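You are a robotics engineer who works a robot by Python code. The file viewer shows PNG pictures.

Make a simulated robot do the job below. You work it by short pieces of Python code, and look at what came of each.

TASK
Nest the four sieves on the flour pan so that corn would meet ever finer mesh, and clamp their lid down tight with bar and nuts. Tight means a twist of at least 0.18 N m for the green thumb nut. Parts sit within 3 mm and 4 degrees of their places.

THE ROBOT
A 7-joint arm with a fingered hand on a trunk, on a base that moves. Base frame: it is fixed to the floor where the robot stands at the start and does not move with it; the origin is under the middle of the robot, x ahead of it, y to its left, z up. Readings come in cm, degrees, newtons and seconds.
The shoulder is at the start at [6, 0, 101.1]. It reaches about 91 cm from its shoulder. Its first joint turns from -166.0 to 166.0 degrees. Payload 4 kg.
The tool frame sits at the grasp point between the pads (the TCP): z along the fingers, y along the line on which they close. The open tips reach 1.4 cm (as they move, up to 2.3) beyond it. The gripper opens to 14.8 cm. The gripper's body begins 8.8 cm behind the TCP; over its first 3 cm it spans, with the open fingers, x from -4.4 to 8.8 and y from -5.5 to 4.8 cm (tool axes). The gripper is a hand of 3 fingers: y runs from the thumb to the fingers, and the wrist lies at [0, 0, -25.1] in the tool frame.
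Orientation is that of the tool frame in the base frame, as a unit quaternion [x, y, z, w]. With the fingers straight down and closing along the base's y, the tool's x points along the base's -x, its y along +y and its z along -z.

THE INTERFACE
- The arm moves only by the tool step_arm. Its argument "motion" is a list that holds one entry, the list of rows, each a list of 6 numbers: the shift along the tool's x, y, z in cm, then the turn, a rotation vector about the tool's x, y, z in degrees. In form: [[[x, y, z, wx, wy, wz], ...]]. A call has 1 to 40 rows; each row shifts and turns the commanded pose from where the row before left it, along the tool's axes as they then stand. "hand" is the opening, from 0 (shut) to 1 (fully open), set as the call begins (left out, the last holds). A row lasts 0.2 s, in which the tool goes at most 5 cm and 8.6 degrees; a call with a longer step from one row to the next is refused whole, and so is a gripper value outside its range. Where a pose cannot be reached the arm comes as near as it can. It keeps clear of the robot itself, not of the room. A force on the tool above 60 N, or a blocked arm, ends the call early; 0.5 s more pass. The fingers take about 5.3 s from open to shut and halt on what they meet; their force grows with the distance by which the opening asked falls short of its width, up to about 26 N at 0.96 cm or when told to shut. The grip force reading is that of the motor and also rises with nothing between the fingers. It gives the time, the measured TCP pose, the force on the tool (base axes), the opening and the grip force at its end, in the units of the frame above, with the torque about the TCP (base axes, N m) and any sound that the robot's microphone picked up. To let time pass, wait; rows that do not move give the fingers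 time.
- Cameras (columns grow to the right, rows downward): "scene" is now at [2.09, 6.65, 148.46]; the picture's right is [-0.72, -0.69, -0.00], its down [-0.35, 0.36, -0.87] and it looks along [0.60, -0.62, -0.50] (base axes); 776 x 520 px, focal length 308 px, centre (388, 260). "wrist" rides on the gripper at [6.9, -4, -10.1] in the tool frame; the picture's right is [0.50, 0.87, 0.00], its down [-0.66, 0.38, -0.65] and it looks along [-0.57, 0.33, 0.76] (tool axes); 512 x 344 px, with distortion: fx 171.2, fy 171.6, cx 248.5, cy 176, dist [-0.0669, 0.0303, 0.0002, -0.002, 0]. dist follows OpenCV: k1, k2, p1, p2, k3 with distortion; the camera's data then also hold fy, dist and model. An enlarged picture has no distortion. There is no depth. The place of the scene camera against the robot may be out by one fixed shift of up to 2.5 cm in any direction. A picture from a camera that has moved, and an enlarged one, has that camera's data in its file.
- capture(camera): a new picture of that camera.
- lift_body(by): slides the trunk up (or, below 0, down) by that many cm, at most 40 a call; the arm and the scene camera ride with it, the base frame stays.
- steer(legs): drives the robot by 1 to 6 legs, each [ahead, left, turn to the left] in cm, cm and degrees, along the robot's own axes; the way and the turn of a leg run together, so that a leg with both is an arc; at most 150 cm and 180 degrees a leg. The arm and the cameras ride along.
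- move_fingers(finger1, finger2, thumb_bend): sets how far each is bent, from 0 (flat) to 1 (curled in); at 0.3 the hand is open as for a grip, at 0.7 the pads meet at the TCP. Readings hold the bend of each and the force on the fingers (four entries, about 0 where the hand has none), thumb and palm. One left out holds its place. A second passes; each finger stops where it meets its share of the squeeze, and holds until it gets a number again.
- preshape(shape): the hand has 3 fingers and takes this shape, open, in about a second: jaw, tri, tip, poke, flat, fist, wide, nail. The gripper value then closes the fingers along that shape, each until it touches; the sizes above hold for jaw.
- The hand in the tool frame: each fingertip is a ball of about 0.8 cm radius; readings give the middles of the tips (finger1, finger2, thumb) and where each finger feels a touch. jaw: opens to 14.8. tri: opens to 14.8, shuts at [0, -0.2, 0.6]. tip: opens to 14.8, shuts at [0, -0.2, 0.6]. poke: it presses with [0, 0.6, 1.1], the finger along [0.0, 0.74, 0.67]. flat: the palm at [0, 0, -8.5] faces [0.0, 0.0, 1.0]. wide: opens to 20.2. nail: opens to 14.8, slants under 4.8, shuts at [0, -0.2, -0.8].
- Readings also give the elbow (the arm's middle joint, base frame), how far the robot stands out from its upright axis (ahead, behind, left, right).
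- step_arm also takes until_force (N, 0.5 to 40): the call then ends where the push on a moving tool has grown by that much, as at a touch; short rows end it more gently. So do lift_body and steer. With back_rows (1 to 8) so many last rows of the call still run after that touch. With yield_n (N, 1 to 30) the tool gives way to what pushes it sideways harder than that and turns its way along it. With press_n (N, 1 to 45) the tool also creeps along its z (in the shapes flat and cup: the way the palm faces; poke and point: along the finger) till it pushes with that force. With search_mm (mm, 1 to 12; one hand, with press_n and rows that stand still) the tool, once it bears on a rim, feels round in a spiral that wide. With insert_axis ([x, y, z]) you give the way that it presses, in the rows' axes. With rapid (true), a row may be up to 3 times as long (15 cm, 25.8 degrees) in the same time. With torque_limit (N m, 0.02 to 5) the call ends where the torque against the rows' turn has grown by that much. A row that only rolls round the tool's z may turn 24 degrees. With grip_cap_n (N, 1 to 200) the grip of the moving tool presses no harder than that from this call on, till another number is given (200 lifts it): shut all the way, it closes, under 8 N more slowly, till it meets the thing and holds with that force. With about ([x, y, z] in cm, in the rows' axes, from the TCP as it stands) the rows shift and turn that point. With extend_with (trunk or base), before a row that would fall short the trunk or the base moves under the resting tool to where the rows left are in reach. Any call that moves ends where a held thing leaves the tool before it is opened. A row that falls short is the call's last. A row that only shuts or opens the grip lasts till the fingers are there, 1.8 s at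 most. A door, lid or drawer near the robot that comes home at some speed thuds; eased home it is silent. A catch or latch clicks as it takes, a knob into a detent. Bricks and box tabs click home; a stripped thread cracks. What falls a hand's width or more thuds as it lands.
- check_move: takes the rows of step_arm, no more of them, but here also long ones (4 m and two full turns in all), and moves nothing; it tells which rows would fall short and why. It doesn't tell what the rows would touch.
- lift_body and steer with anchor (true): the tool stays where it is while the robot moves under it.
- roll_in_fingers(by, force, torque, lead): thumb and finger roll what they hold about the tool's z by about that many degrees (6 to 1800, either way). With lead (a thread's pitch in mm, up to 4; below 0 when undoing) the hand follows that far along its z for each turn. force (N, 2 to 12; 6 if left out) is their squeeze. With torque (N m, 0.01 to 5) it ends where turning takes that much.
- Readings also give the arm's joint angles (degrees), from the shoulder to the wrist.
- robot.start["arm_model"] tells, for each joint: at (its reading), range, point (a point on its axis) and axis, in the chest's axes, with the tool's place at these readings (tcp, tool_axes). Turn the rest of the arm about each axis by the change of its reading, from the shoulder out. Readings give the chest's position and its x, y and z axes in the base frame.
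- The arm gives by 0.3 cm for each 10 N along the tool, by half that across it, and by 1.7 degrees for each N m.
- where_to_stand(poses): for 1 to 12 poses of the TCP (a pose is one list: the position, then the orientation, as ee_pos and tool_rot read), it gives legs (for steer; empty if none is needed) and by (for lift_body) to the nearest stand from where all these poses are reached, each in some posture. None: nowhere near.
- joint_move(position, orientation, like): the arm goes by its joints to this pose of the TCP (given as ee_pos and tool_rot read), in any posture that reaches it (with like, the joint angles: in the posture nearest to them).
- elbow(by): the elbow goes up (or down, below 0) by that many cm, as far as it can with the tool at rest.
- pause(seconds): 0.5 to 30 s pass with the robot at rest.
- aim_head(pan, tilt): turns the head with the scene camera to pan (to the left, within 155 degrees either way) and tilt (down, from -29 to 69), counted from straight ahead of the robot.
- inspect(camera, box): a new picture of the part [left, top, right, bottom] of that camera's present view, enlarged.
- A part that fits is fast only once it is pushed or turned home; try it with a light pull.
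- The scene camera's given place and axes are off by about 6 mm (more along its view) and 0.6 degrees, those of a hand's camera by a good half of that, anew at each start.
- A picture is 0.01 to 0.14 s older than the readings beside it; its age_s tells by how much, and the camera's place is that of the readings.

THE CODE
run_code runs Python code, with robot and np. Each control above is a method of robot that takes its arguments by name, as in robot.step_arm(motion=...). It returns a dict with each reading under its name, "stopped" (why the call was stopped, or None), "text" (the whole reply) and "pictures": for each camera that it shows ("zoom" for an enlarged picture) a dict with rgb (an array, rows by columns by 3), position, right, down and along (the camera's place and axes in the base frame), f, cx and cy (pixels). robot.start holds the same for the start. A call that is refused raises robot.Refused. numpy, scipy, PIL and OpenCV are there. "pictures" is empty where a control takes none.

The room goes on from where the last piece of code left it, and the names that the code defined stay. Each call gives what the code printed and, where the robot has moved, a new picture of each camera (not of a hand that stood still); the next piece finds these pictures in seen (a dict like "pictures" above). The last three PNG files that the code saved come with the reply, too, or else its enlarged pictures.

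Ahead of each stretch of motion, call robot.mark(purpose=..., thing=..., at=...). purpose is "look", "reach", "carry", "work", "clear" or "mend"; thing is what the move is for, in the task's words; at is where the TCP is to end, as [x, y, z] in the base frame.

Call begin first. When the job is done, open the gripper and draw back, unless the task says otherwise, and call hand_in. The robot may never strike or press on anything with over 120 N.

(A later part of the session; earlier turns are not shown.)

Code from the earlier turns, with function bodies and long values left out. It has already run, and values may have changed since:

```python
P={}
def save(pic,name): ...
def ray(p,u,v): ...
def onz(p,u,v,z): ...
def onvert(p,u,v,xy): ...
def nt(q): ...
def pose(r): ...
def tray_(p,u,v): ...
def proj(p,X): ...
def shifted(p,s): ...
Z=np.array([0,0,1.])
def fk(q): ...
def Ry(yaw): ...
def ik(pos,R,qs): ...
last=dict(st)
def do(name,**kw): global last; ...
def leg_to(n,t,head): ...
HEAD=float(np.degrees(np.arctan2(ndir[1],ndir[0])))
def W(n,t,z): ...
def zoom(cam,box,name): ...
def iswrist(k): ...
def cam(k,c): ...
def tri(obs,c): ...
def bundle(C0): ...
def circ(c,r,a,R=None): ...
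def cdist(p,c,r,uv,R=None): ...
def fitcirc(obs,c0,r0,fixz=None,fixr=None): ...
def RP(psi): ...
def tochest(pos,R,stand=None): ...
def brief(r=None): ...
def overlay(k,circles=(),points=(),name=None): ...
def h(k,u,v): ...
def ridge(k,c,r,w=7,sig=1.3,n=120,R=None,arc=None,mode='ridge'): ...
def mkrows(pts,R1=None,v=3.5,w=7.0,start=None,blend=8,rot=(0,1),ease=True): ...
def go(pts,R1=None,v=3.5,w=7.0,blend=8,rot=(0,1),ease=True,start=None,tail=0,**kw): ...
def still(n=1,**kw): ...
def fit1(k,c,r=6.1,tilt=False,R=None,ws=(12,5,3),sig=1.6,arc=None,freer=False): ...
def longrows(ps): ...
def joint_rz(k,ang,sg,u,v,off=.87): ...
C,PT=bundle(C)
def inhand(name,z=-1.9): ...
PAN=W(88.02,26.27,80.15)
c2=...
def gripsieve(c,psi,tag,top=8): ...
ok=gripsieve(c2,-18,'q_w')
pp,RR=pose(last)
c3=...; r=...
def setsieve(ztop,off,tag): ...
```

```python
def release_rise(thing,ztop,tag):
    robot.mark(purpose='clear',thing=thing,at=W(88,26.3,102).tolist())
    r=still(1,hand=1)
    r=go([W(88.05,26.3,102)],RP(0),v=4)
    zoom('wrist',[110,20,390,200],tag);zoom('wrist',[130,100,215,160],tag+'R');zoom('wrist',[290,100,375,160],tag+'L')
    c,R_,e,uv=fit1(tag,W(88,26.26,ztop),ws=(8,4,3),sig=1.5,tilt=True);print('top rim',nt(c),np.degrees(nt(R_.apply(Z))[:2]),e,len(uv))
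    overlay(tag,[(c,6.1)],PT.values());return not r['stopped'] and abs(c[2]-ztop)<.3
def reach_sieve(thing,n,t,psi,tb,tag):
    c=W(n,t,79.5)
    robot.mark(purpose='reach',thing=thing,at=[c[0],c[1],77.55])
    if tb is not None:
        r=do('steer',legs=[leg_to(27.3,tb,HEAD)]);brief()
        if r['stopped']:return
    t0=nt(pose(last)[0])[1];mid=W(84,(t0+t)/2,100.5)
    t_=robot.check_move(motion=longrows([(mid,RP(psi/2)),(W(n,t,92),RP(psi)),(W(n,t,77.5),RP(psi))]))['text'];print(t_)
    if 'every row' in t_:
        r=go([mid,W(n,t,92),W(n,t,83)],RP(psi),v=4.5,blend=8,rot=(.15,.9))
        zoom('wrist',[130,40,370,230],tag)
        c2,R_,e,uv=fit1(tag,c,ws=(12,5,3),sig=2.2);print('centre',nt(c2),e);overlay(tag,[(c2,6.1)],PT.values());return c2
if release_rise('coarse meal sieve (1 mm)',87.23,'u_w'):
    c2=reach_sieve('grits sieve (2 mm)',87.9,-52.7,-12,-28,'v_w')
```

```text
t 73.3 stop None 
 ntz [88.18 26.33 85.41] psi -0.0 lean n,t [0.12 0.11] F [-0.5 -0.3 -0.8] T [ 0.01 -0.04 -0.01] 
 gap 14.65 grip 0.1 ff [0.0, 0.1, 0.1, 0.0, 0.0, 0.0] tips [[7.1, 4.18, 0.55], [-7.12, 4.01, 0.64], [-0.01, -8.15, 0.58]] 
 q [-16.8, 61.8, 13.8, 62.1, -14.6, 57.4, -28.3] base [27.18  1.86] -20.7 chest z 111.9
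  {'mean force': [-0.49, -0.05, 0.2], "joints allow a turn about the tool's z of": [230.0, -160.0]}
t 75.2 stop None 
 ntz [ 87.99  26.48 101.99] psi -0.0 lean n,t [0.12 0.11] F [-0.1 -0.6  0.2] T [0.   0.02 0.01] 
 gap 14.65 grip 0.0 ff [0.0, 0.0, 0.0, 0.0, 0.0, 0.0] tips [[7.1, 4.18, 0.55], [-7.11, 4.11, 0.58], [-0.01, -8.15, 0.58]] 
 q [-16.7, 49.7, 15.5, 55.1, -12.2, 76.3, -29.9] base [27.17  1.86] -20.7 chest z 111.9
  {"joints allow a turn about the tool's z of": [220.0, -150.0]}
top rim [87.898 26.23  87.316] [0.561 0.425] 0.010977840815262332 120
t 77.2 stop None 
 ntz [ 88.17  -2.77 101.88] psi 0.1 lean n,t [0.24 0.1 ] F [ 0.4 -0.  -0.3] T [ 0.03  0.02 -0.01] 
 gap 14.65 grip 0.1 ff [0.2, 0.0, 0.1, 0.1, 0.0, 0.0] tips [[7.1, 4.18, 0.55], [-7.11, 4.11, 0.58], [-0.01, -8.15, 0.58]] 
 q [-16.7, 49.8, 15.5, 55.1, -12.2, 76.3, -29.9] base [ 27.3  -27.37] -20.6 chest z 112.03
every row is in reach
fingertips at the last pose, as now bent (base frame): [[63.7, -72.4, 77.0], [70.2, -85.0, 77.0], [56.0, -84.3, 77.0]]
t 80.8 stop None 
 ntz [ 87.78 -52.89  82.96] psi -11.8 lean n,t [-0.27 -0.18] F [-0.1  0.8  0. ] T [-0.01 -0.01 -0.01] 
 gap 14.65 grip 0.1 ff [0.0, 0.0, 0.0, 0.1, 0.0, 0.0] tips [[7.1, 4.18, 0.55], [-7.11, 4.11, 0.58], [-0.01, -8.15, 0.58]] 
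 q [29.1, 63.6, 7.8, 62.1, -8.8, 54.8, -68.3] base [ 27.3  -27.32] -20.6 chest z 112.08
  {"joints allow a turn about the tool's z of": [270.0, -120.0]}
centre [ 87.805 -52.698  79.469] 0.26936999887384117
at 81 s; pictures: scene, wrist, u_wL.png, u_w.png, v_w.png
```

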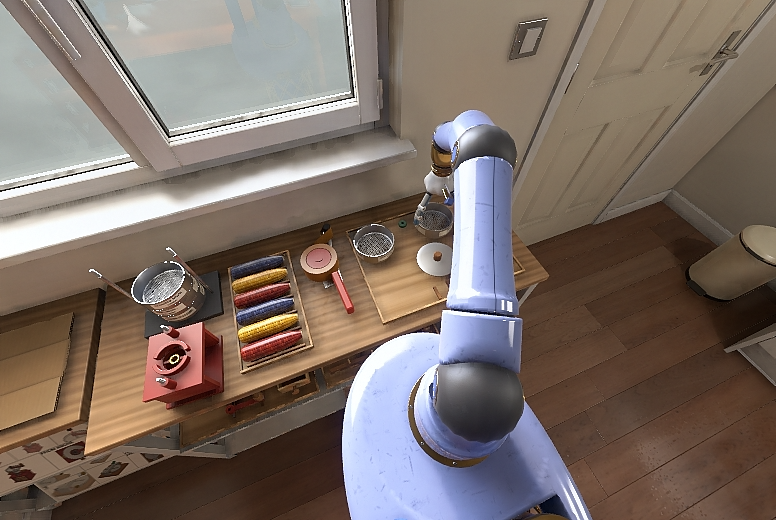

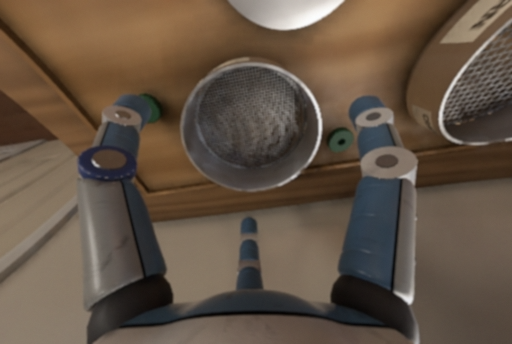

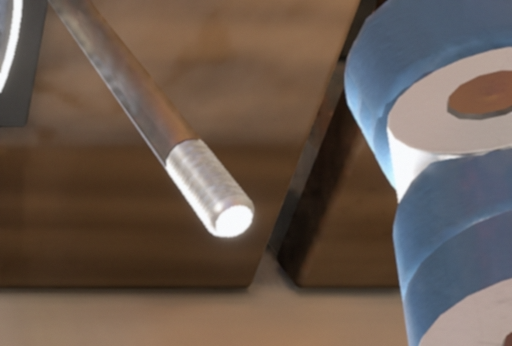

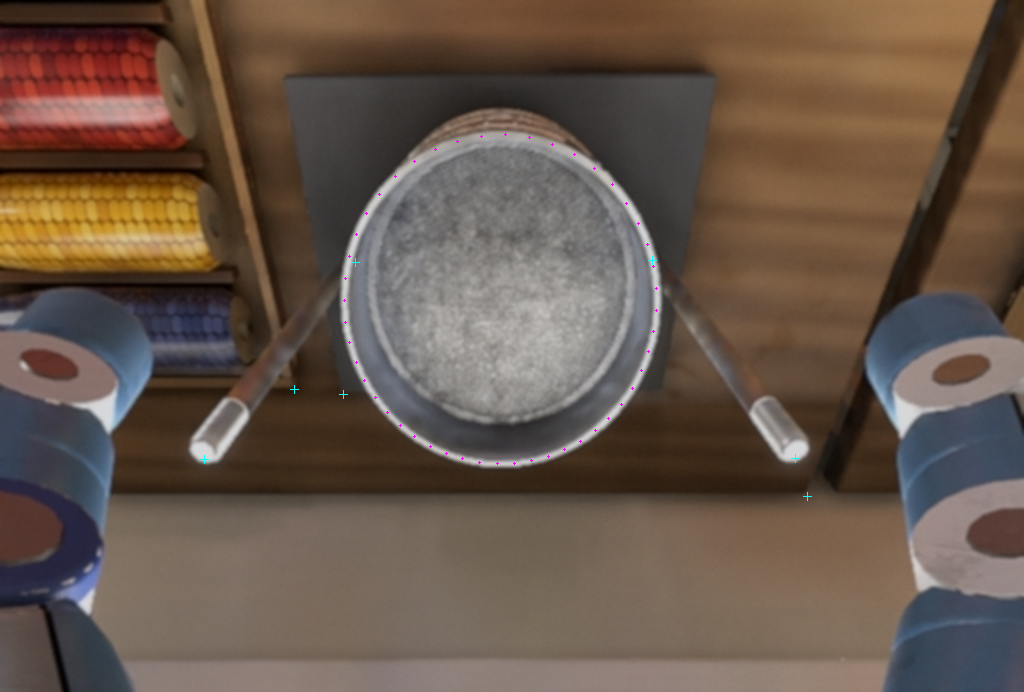

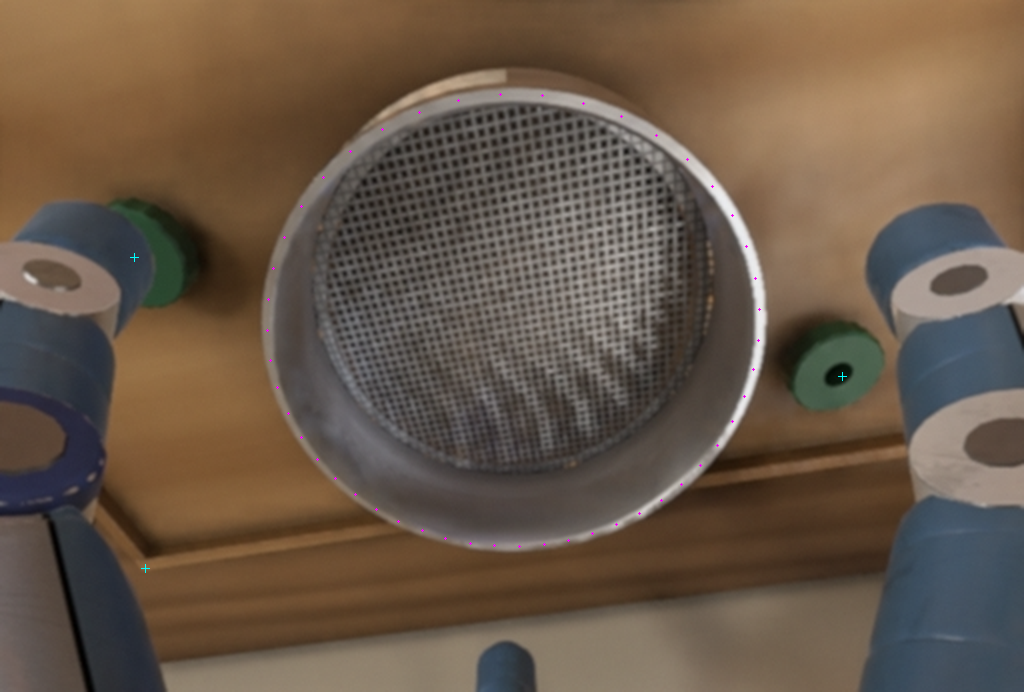

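```python
zoom('wrist',[300,112,385,168],'v_nut')
ok=gripsieve(c2,-12,'w_w');print(ok)
```

```text
t 82.3 stop None 
 ntz [ 88.06 -52.45  77.71] psi -12.3 lean n,t [0.38 0.16] F [0.3 0.3 0. ] T [ 0.    0.   -0.04] 
 gap 14.65 grip 0.0 ff [0.0, 0.0, 0.0, 0.0, 0.0, 0.2] tips [[7.1, 4.18, 0.55], [-7.11, 4.11, 0.58], [-0.01, -8.15, 0.58]] 
 q [28.8, 69.5, 7.6, 60.2, -8.9, 50.5, -67.8] base [ 27.3  -27.32] -20.6 chest z 112.08
  {"joints allow a turn about the tool's z of": [270.0, -120.0]}
t 83.5 stop None 
 ntz [ 88.06 -52.48  77.69] psi -12.3 lean n,t [0.51 0.25] F [-0.7 -0.8  0.4] T [ 0.06 -0.08 -0.02] 
 gap 12.43 grip 12.0 ff [10.0, 10.2, 0.0, 0.1, 10.7, 0.1] tips [[5.81, 3.47, 0.75], [-5.83, 3.4, 0.73], [-0.04, -6.71, 0.64]] 
 q [28.9, 69.5, 7.6, 60.3, -8.8, 50.3, -67.9] base [ 27.3  -27.32] -20.6 chest z 112.08
  {'mean force': [-0.02, 0.06, -0.16], 'touch': [[5.4, 3.04, 0.69], [-5.34, 3.16, 0.73], [-0.06, -6.3, 0.7]], "joints allow a turn about the tool's z of": [270.0, -120.0]}
t 85.7 stop None 
 ntz [ 87.95 -52.38  85.8 ] psi -12.3 lean n,t [0.49 0.14] F [ 0.4 -1.3 -1.2] T [ 0.01 -0.01  0.  ] 
 gap 12.4 grip 11.8 ff [10.2, 10.2, 0.1, 0.1, 10.5, 0.0] tips [[5.81, 3.47, 0.75], [-5.83, 3.4, 0.73], [-0.04, -6.71, 0.64]] 
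 q [29.3, 60.2, 8.3, 63.7, -8.3, 56.3, -67.8] base [ 27.3  -27.32] -20.6 chest z 112.08
  {'touch': [[5.43, 3.06, 0.67], [-5.32, 3.06, 0.65], [-0.05, -6.29, 0.63]], "joints allow a turn about the tool's z of": [270.0, -120.0]}
rim [ 87.871 -52.38   87.493] rel TCP [-0.078  0.001  1.693] lean [0.646 0.911] 0.6729598740289552
True
at 86 s; pictures: scene, wrist, v_nut.png, w_w.png
```

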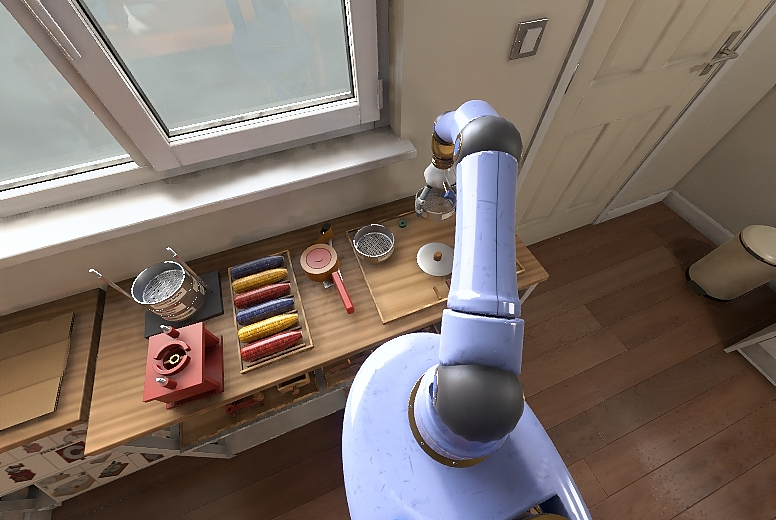

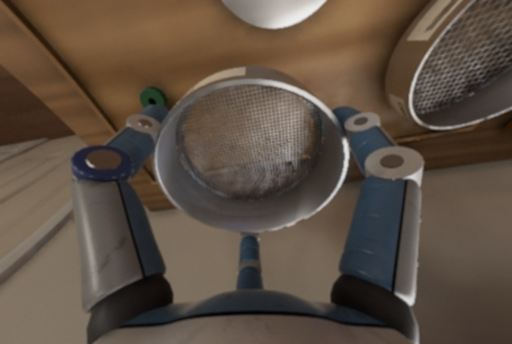

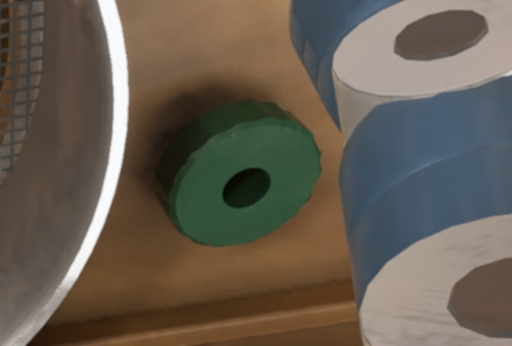

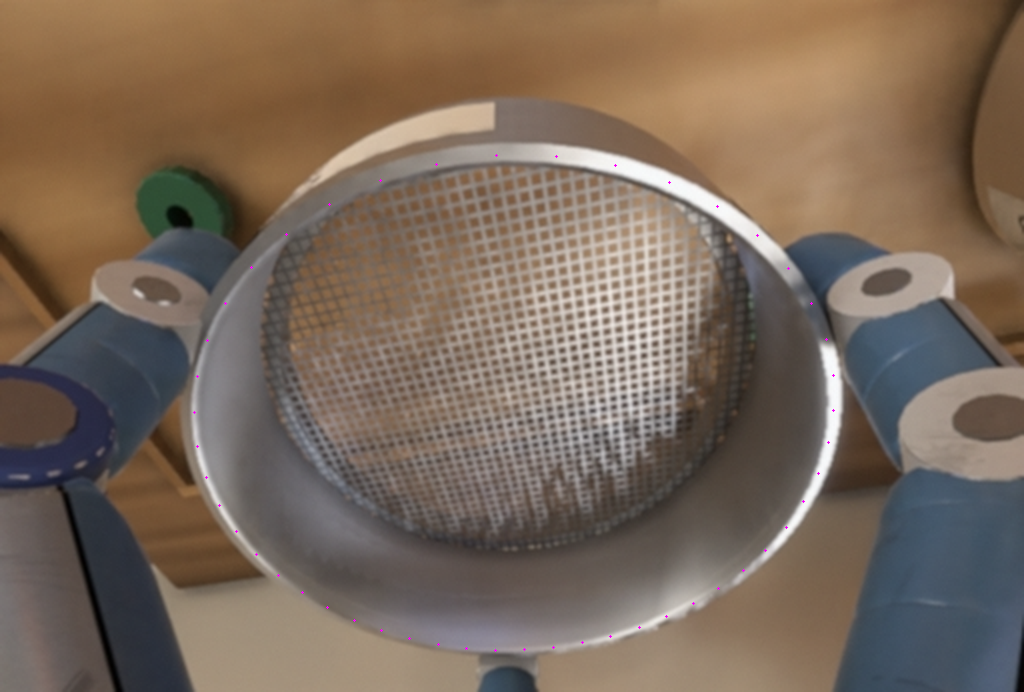

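```python
zoom('wrist',[112,70,197,126],'w_nut')
robot.mark(purpose='carry',thing='grits sieve (2 mm)',at=W(88.1,26.3,89).tolist())
pp,RR=pose(last)
r=go([pp+W(0,3,7),W(86,-22,102),W(88.1,-3,102.6)],RP(0),v=2.8,blend=10)
if not r['stopped']:
    r=do('steer',legs=[leg_to(27.35,2,HEAD)]);brief()
    c3,R_=inhand('x_w');pp,RR=pose(last);off=nt(c3-pp)
    if not r['stopped'] and off[2]>1.45 and np.linalg.norm((c3-PAN)[:2])<1.0:
        setsieve(87.25,(-.08,-.05,1.7),'y_')
```

```text
t 90.6 stop None 
 ntz [ 88.3   -2.97 102.51] psi 0.1 lean n,t [-0.32  0.37] F [ 0.9  0.2 -1.3] T [ 0.01 -0.01 -0.02] 
 gap 12.36 grip 12.4 ff [9.8, 10.1, 0.1, 0.1, 10.3, 0.1] tips [[5.81, 3.47, 0.75], [-5.83, 3.4, 0.73], [-0.04, -6.71, 0.64]] 
 q [-16.8, 49.9, 14.9, 53.7, -11.2, 77.7, -30.7] base [ 27.3  -27.32] -20.6 chest z 112.08
  {'touch': [[5.37, 3.13, 0.72], [-5.35, 3.16, 0.66], [0.02, -6.23, 0.72]], "joints allow a turn about the tool's z of": [220.0, -150.0]}
t 92.9 stop None 
 ntz [ 88.38  26.11 102.62] psi -0.6 lean n,t [-0.35 -0.09] F [-0.   0.3 -1.9] T [-0.06  0.03  0.02] 
 gap 12.35 grip 11.8 ff [10.0, 10.5, 0.1, 0.1, 9.9, 0.0] tips [[5.81, 3.47, 0.75], [-5.83, 3.4, 0.73], [-0.04, -6.71, 0.64]] 
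 q [-16.9, 50.0, 14.8, 53.5, -11.4, 78.0, -30.6] base [27.37  1.99] -21.4 chest z 112.15
  {'touch': [[5.28, 3.02, 0.74], [-5.41, 3.16, 0.66], [-0.04, -6.17, 0.71]]}
rim [ 88.38   26.126 104.412] rel TCP [0.001 0.017 1.792] lean [-0.506  0.437] 0.3999256852261608
t 94.8 stop None 
 ntz [88.12 26.27 91.24] psi 0.1 lean n,t [0.02 0.23] F [ 0.  -0.6 -1.1] T [-0.02  0.    0.02] 
 gap 12.35 grip 11.5 ff [10.0, 10.4, 0.0, 0.0, 10.2, 0.0] tips [[5.81, 3.47, 0.75], [-5.83, 3.4, 0.73], [-0.04, -6.71, 0.64]] 
 q [-16.9, 55.7, 13.7, 63.3, -12.6, 62.3, -29.6] base [27.38  1.94] -21.4 chest z 112.05
  {'touch': [[5.42, 3.1, 0.75], [-5.43, 3.19, 0.67], [0.01, -6.29, 0.63]], "joints allow a turn about the tool's z of": [230.0, -160.0]}
rim [88.139 26.014 92.955] rel TCP [ 0.023 -0.252  1.715] lean [0.182 0.307] 0.17757240138554908
t 98.4 stop stopped in row 15: the force on the tool changed by as much as was asked; the commanded pose now lies on the row's line, as far along as the tool got 
 ntz [88.08 26.24 89.03] psi -0.1 lean n,t [ 0.11 -0.01] F [-0.5 -0.5  0.5] T [ 0.04 -0.02  0.01] 
 gap 12.26 grip 12.2 ff [9.9, 10.1, 0.0, 0.0, 10.7, 0.1] tips [[5.81, 3.47, 0.75], [-5.83, 3.4, 0.73], [-0.04, -6.71, 0.64]] 
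 q [-17.3, 57.5, 13.2, 63.9, -13.0, 59.7, -29.0] base [27.38  1.94] -21.4 chest z 112.04
  {'touch': [[5.42, 3.09, 0.7], [-5.24, 3.17, 0.73], [-0.04, -6.16, 0.57]], "joints allow a turn about the tool's z of": [230.0, -160.0], 'stopped in row 15': "the force on the tool changed by as much as was asked; the commanded pose now lies on the row's line, as far along as the tool got"}
rim [88.082 26.239 90.831] rel TCP [ 0.    -0.002  1.801] lean [-0.194  0.292] 0.220068505816664
at 98 s; pictures: scene, wrist, y_a.png, y_b.png, y_s.png
```

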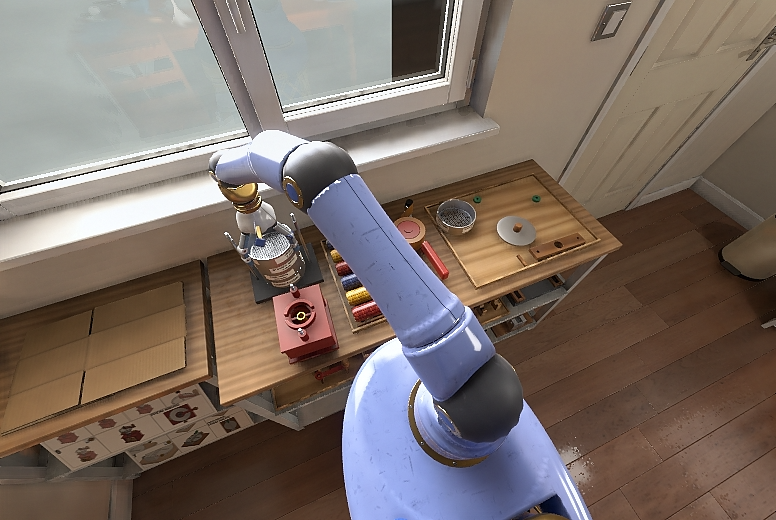

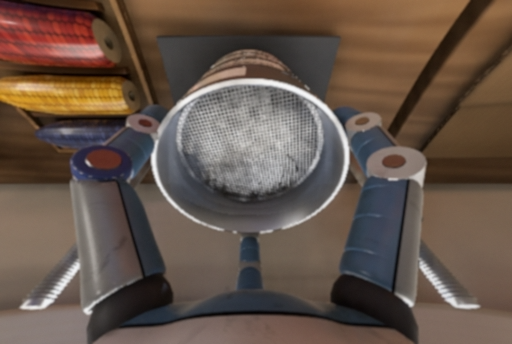

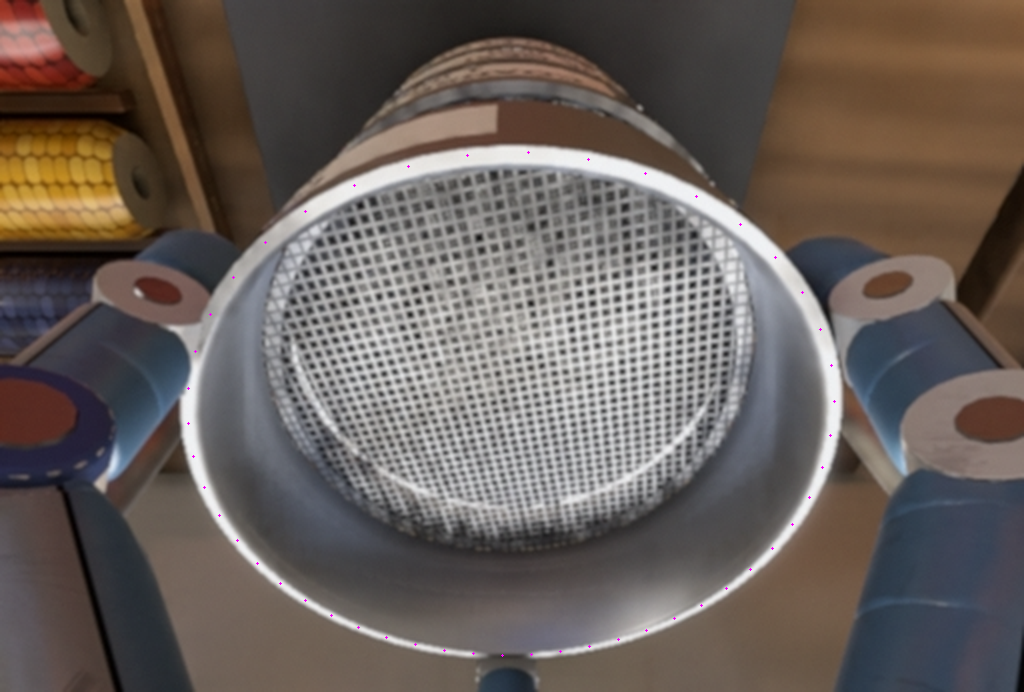

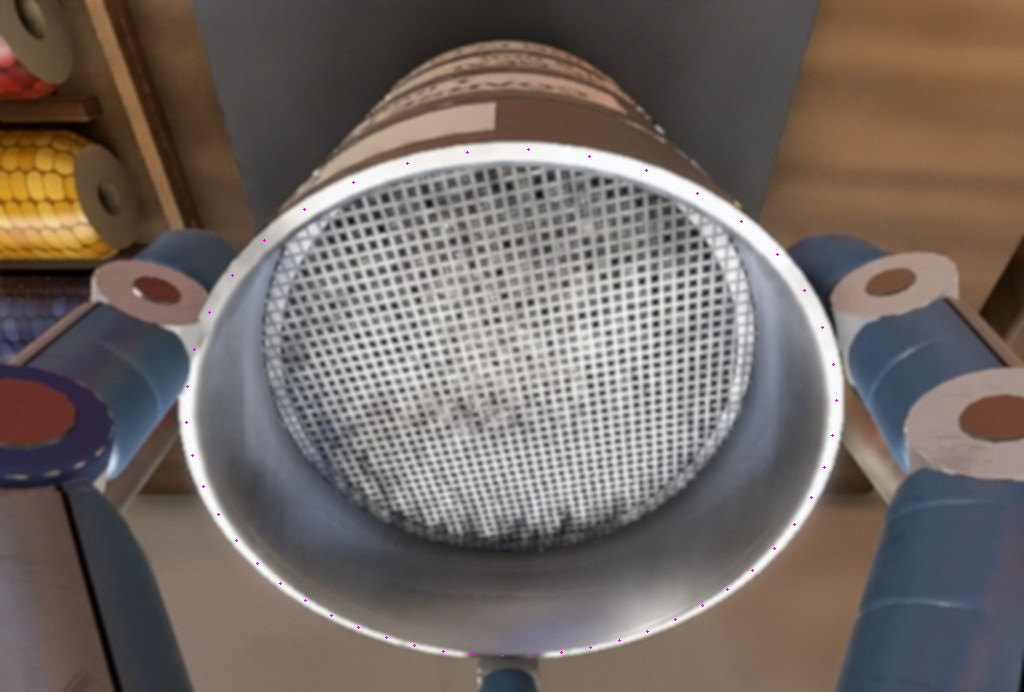

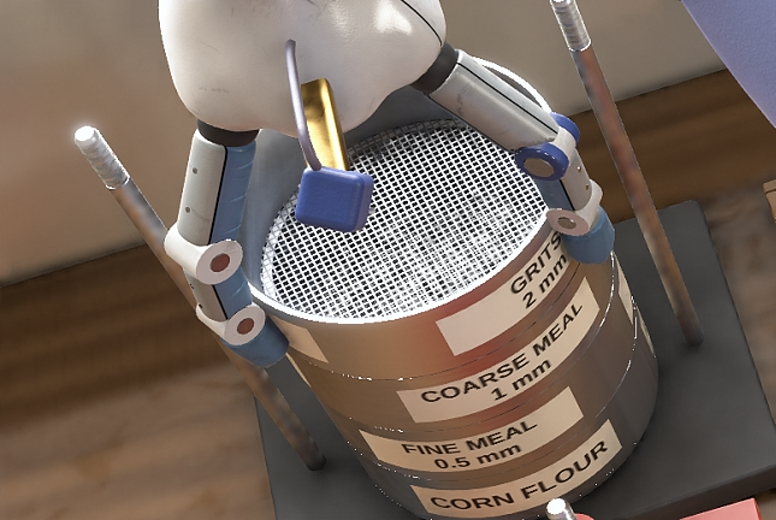

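```python
zoom('wrist',[405,240,505,320],'y_thr')
print('sheller',nt(tri([('s0',344,305),('s1',409,229)],C)),nt(tri([('s0',347,285),('s1',409,201)],C)))
if release_rise('grits sieve (2 mm)',90.8,'z_w'):
    c2=reach_sieve('cracked corn sieve (4 mm)',84.77,-30.8,0,None,'aa_w')
save(P['y_thr'],'y_thr')
```

```text
sheller [ 85.565 -13.575  79.666] [ 96.189 -18.281  80.322]
t 99.8 stop None 
 ntz [88.08 26.26 88.88] psi -0.1 lean n,t [ 0.1  -0.12] F [-0.2  0.   0.1] T [ 0.01 -0.04  0.  ] 
 gap 14.68 grip 0.0 ff [0.1, 0.1, 0.0, 0.0, 0.1, 0.0] tips [[7.12, 4.14, 0.64], [-7.01, 4.09, 0.6], [-0.01, -8.14, 0.59]] 
 q [-17.3, 57.7, 13.2, 63.6, -13.1, 59.9, -29.0] base [27.38  1.94] -21.4 chest z 112.05
  {'mean force': [-0.47, -0.1, 0.16], "joints allow a turn about the tool's z of": [230.0, -160.0]}
t 101.6 stop None 
 ntz [ 88.13  26.42 102.03] psi -0.2 lean n,t [-0.23  0.02] F [0.1 0.  0. ] T [ 0.   -0.01  0.01] 
 gap 14.69 grip 0.0 ff [0.1, 0.0, 0.0, 0.0, 0.1, 0.1] tips [[7.12, 4.14, 0.64], [-7.01, 4.09, 0.6], [-0.01, -8.14, 0.59]] 
 q [-17.3, 49.7, 14.5, 55.0, -11.2, 76.6, -30.6] base [27.38  1.94] -21.4 chest z 112.05
  {"joints allow a turn about the tool's z of": [220.0, -150.0]}
top rim [87.979 26.226 90.874] [0.387 0.488] 0.020363595347703663 116
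every row is in reach
fingertips at the last pose, as now bent (base frame): [[67.1, -51.0, 76.9], [76.1, -61.9, 76.9], [62.1, -64.3, 76.9]]
t 105.5 stop None 
 ntz [ 85.   -30.72  82.84] psi 0.6 lean n,t [-0.1   0.24] F [0.1 0.3 0.2] T [-0.02  0.02  0.01] 
 gap 14.69 grip 0.0 ff [0.0, 0.0, 0.1, 0.1, 0.0, 0.1] tips [[7.12, 4.14, 0.64], [-7.01, 4.09, 0.6], [-0.01, -8.14, 0.59]] 
 q [36.5, 66.3, 9.2, 56.9, -9.7, 57.7, -88.2] base [27.38  1.94] -21.4 chest z 112.05
  {"joints allow a turn about the tool's z of": [290.0, -100.0]}
centre [ 85.972 -31.113  79.584] 0.24878081638638766
at 106 s; pictures: scene, wrist, z_w.png, aa_w.png, y_thr.png
```

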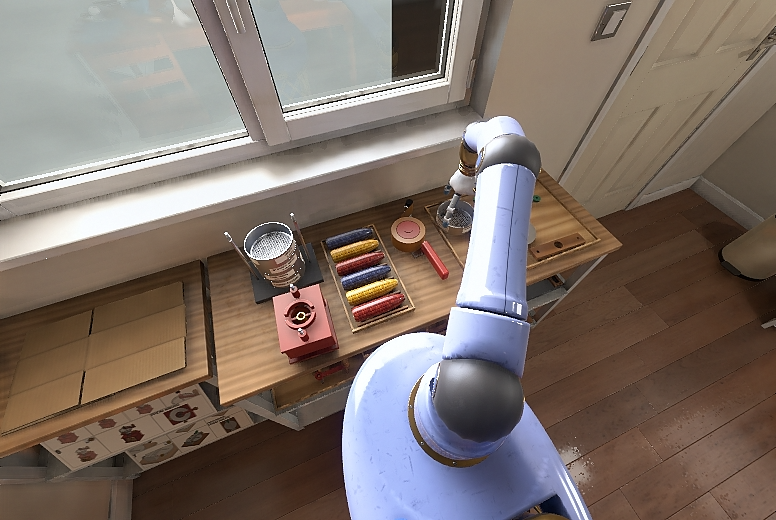

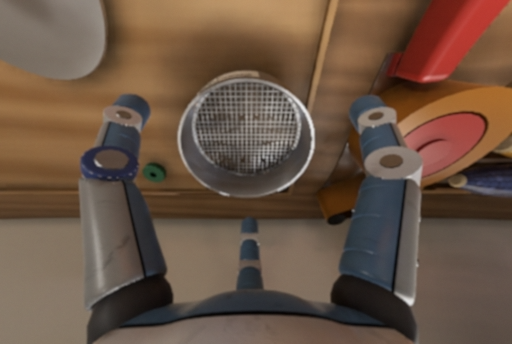

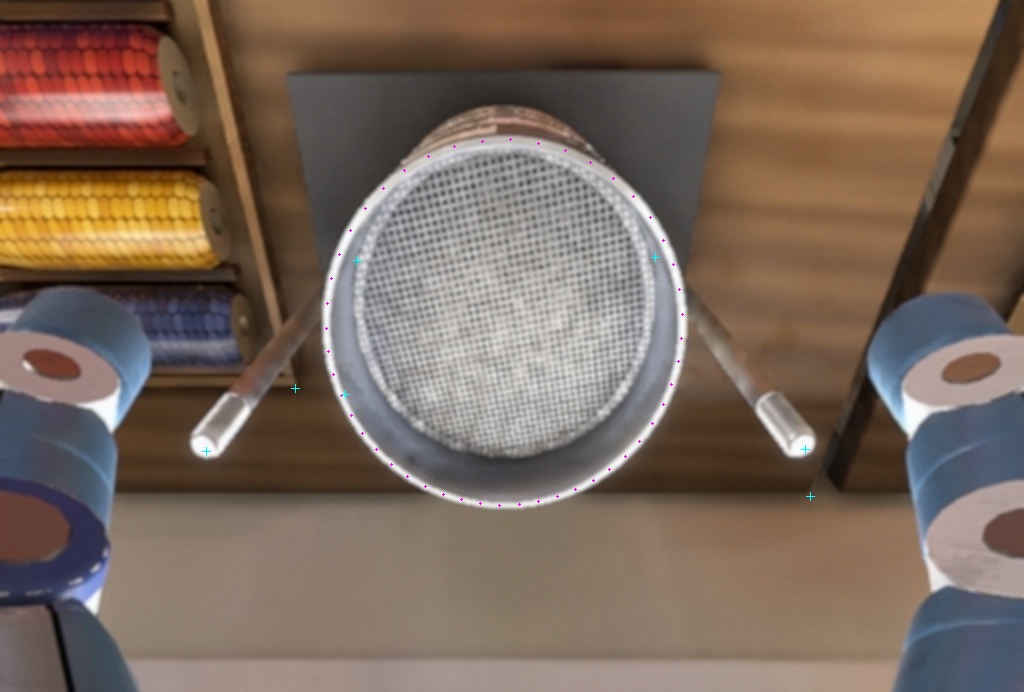

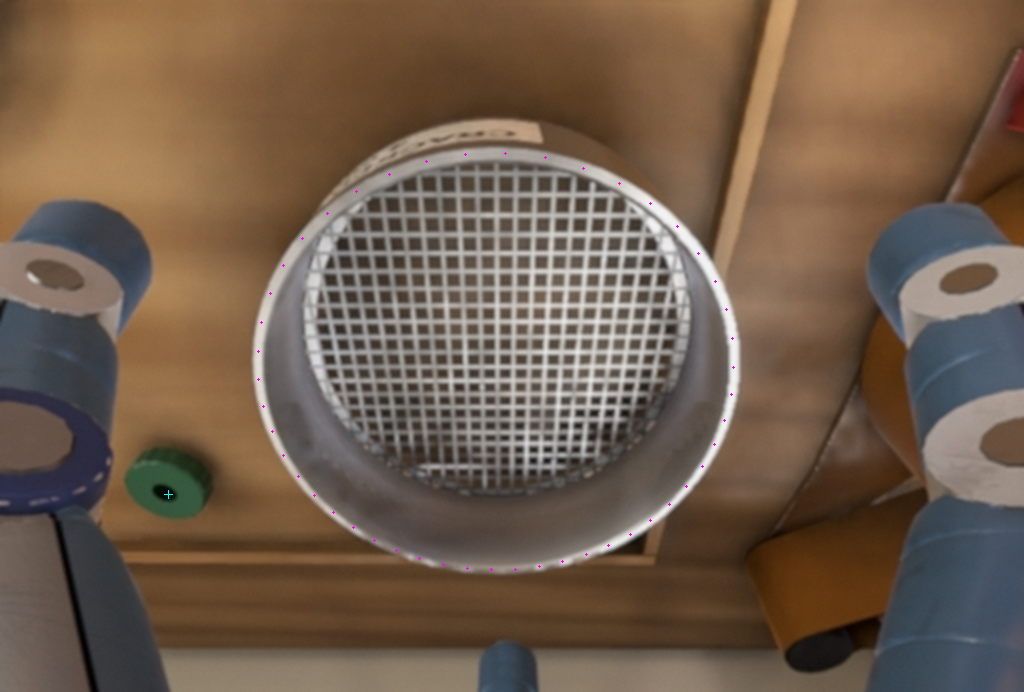

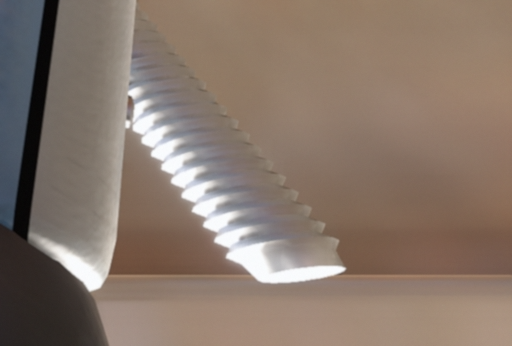

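```python
print('crest heights',[round(onvert(cam('y_thr',C),u,v,W(88.02,34.27-.35,0))[2],3) for u,v in[(226,257),(214,241),(203,226),(192,211),(181,196),(171,181),(161,167),(151,154),(141,141)]])
zoom('wrist',[112,144,197,200],'aa_nut')
t_=robot.check_move(motion=longrows([(np.r_[c2[:2],77.5],RP(0))]))['text'];print(t_)
if 'every row' in t_ and gripsieve(c2,0,'ab_w'):
    robot.mark(purpose='carry',thing='cracked corn sieve (4 mm)',at=W(88.1,26.3,92.6).tolist())
    pp,RR=pose(last)
    r=go([pp+W(-.5,3,7),W(86,2,103),W(88.1,26.35,102.3)],RP(0),v=2.8,blend=10)
    c3,R_=inhand('ac_w')
```

```text
crest heights [np.float64(97.288), np.float64(97.163), np.float64(97.043), np.float64(96.92), np.float64(96.792), np.float64(96.663), np.float64(96.538), np.float64(96.418), np.float64(96.294)]
every row is in reach
fingertips at the last pose, as now bent (base frame): [[68.0, -51.8, 77.0], [76.8, -62.8, 77.1], [62.8, -65.0, 77.1]]
t 107.0 stop None 
 ntz [ 86.   -31.23  77.67] psi -0.0 lean n,t [ 0.09 -0.35] F [-0.7 -0.7  0.8] T [ 0.   -0.01 -0.01] 
 gap 14.69 grip 0.1 ff [0.0, 0.0, 0.0, 0.0, 0.1, 0.0] tips [[7.12, 4.14, 0.64], [-7.01, 4.09, 0.6], [-0.01, -8.14, 0.59]] 
 q [35.6, 74.2, 8.6, 50.1, -10.2, 56.0, -87.7] base [27.38  1.94] -21.4 chest z 112.05
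  {"joints allow a turn about the tool's z of": [280.0, -100.0]}
t 108.4 stop None 
 ntz [ 86.01 -31.35  77.8 ] psi -0.0 lean n,t [ 0.32 -0.26] F [0.7 0.2 1.5] T [ 0.08 -0.06  0.  ] 
 gap 12.43 grip 12.1 ff [9.2, 8.7, 0.0, 0.1, 7.5, 0.0] tips [[5.86, 3.25, 0.7], [-5.83, 3.31, 0.67], [0.04, -6.75, 0.72]] 
 q [35.7, 74.0, 8.7, 50.2, -10.1, 55.9, -87.9] base [27.38  1.94] -21.3 chest z 112.05
  {'mean force': [0.29, 0.11, 0.55], 'touch': [[5.3, 3.15, 0.69], [-5.34, 3.08, 0.71], [0.07, -6.16, -1.47]], "joints allow a turn about the tool's z of": [280.0, -100.0]}
t 110.8 stop None 
 ntz [ 86.04 -31.13  85.7 ] psi -0.0 lean n,t [ 0.19 -0.48] F [-0.6  1.2 -1.8] T [-0.03 -0.    0.01] 
 gap 12.51 grip 12.2 ff [8.8, 8.6, 0.0, 0.0, 6.9, 0.0] tips [[5.86, 3.25, 0.7], [-5.77, 3.25, 0.82], [0.04, -6.75, 0.72]] 
 q [36.0, 65.1, 9.2, 53.8, -9.7, 61.4, -87.7] base [27.38  1.94] -21.4 chest z 112.05
  {'touch': [[5.48, 3.09, 0.71], [-5.24, 3.09, 0.77], [-0.03, -6.22, 0.68]], "joints allow a turn about the tool's z of": [280.0, -100.0]}
rim [ 85.966 -31.102  87.475] rel TCP [-0.071  0.024  1.775] lean [0.298 1.045] 0.30039089610244707
t 116.3 stop None 
 ntz [ 88.26  26.05 102.47] psi -0.1 lean n,t [ 0.11 -0.01] F [ 0.5 -0.  -2.9] T [ 0.01 -0.01  0.  ] 
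 gap 12.4 grip 12.2 ff [8.9, 8.8, 0.1, 0.0, 7.0, 0.0] tips [[5.88, 3.33, 0.75], [-5.74, 3.29, 0.75], [0.04, -6.75, 0.72]] 
 q [-17.4, 49.4, 14.2, 54.7, -11.1, 76.9, -30.8] base [27.38  1.94] -21.4 chest z 112.05
  {'touch': [[5.36, 3.09, 0.6], [-5.42, 3.19, 0.73], [-0.01, -6.21, 0.63]], "joints allow a turn about the tool's z of": [220.0, -150.0]}
rim [ 88.314  26.335 104.155] rel TCP [0.053 0.282 1.685] lean [-1.096  0.094] 0.2795243117846016
at 116 s; pictures: scene, wrist, aa_nut.png, ab_w.png, ac_w.png
```

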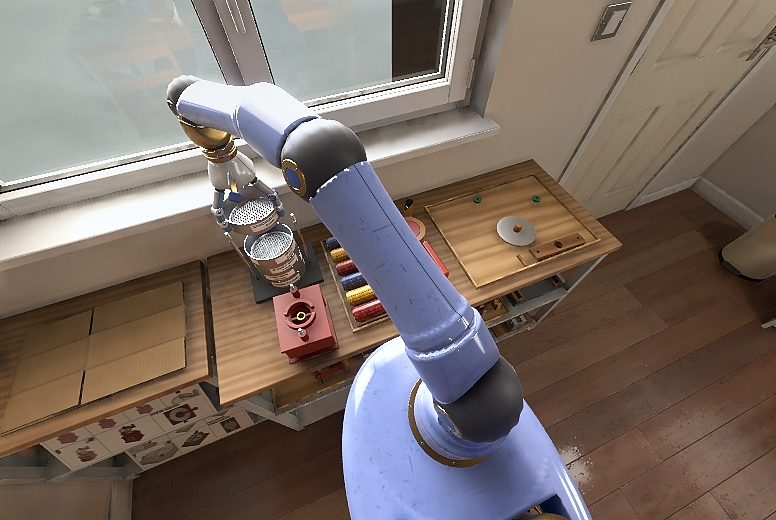

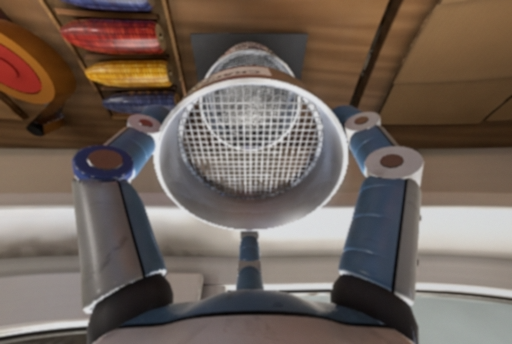

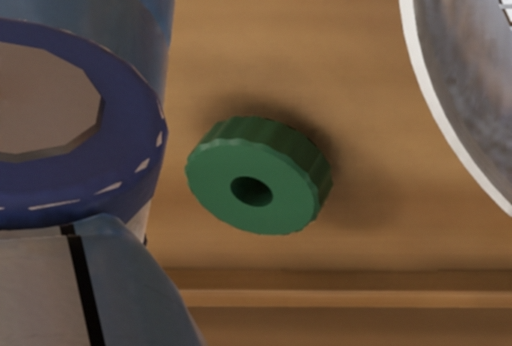

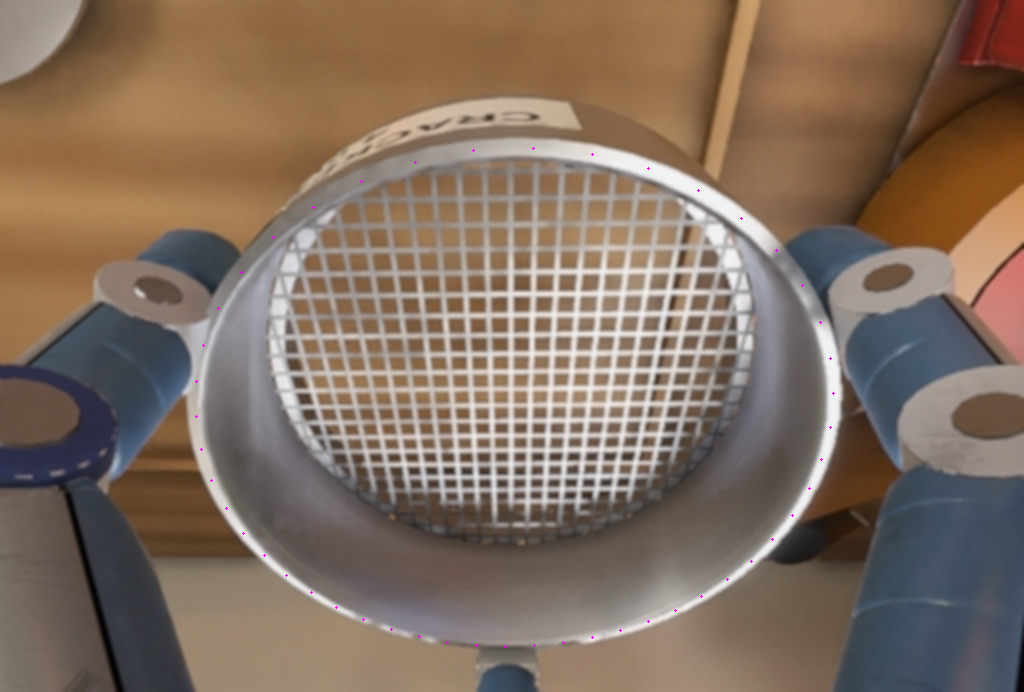

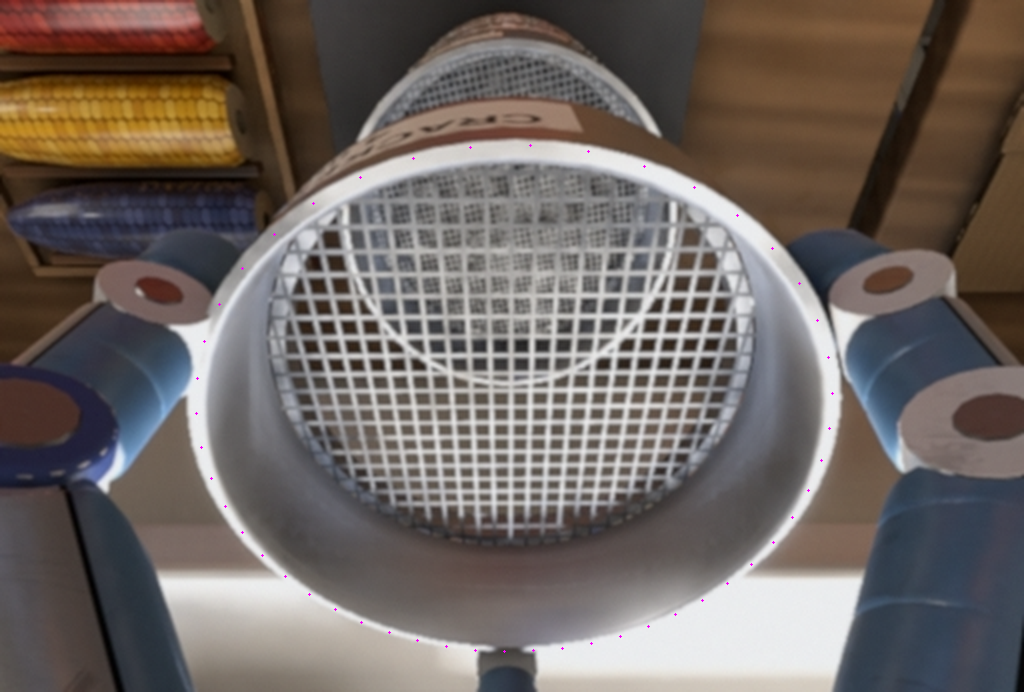

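```python
setsieve(90.82,(-.02,.08,1.72),'ad_')
```

```text
t 118.0 stop None 
 ntz [88.17 26.37 94.65] psi -0.0 lean n,t [-0.33  0.14] F [-0.6  0.3 -1.4] T [-0.02  0.02  0.  ] 
 gap 12.51 grip 11.7 ff [9.5, 8.3, 0.0, 0.1, 7.5, 0.0] tips [[5.88, 3.49, 0.71], [-5.81, 3.51, 0.65], [0.0, -6.71, 0.74]] 
 q [-17.1, 53.4, 13.7, 61.1, -11.5, 67.0, -30.1] base [27.38  1.94] -21.4 chest z 112.05
  {'touch': [[5.39, 3.1, 0.66], [-5.43, 3.18, 0.65], [-0.02, -6.06, -1.42]], "joints allow a turn about the tool's z of": [230.0, -160.0]}
rim [88.125 26.258 96.292] rel TCP [-0.047 -0.115  1.642] lean [ 0.413 -0.239] 0.2097778117580275
t 121.3 stop stopped in row 14: the force on the tool changed by as much as was asked; the commanded pose now lies on the row's line, as far along as the tool got 
 ntz [87.99 26.24 92.68] psi -0.0 lean n,t [ 0.11 -0.01] F [-2.2 -1.   0.9] T [ 0.07 -0.05 -0.02] 
 gap 12.56 grip 12.1 ff [9.1, 7.9, 0.1, 0.0, 8.1, 0.0] tips [[5.88, 3.49, 0.71], [-5.72, 3.41, 0.64], [0.0, -6.71, 0.74]] 
 q [-17.3, 54.3, 13.2, 63.0, -12.0, 63.9, -29.6] base [27.38  1.94] -21.3 chest z 112.04
  {'touch': [[5.34, 3.14, 0.73], [-5.4, 3.2, 0.64], [0.09, -6.22, -1.44]], "joints allow a turn about the tool's z of": [230.0, -160.0], 'stopped in row 14': "the force on the tool changed by as much as was asked; the commanded pose now lies on the row's line, as far along as the tool got"}
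rim [87.95  26.387 94.543] rel TCP [-0.037  0.149  1.863] lean [-0.038  0.056] 0.22602302975614452
at 121 s; pictures: scene, wrist, ad_a.png, ad_b.png, ad_s.png
```

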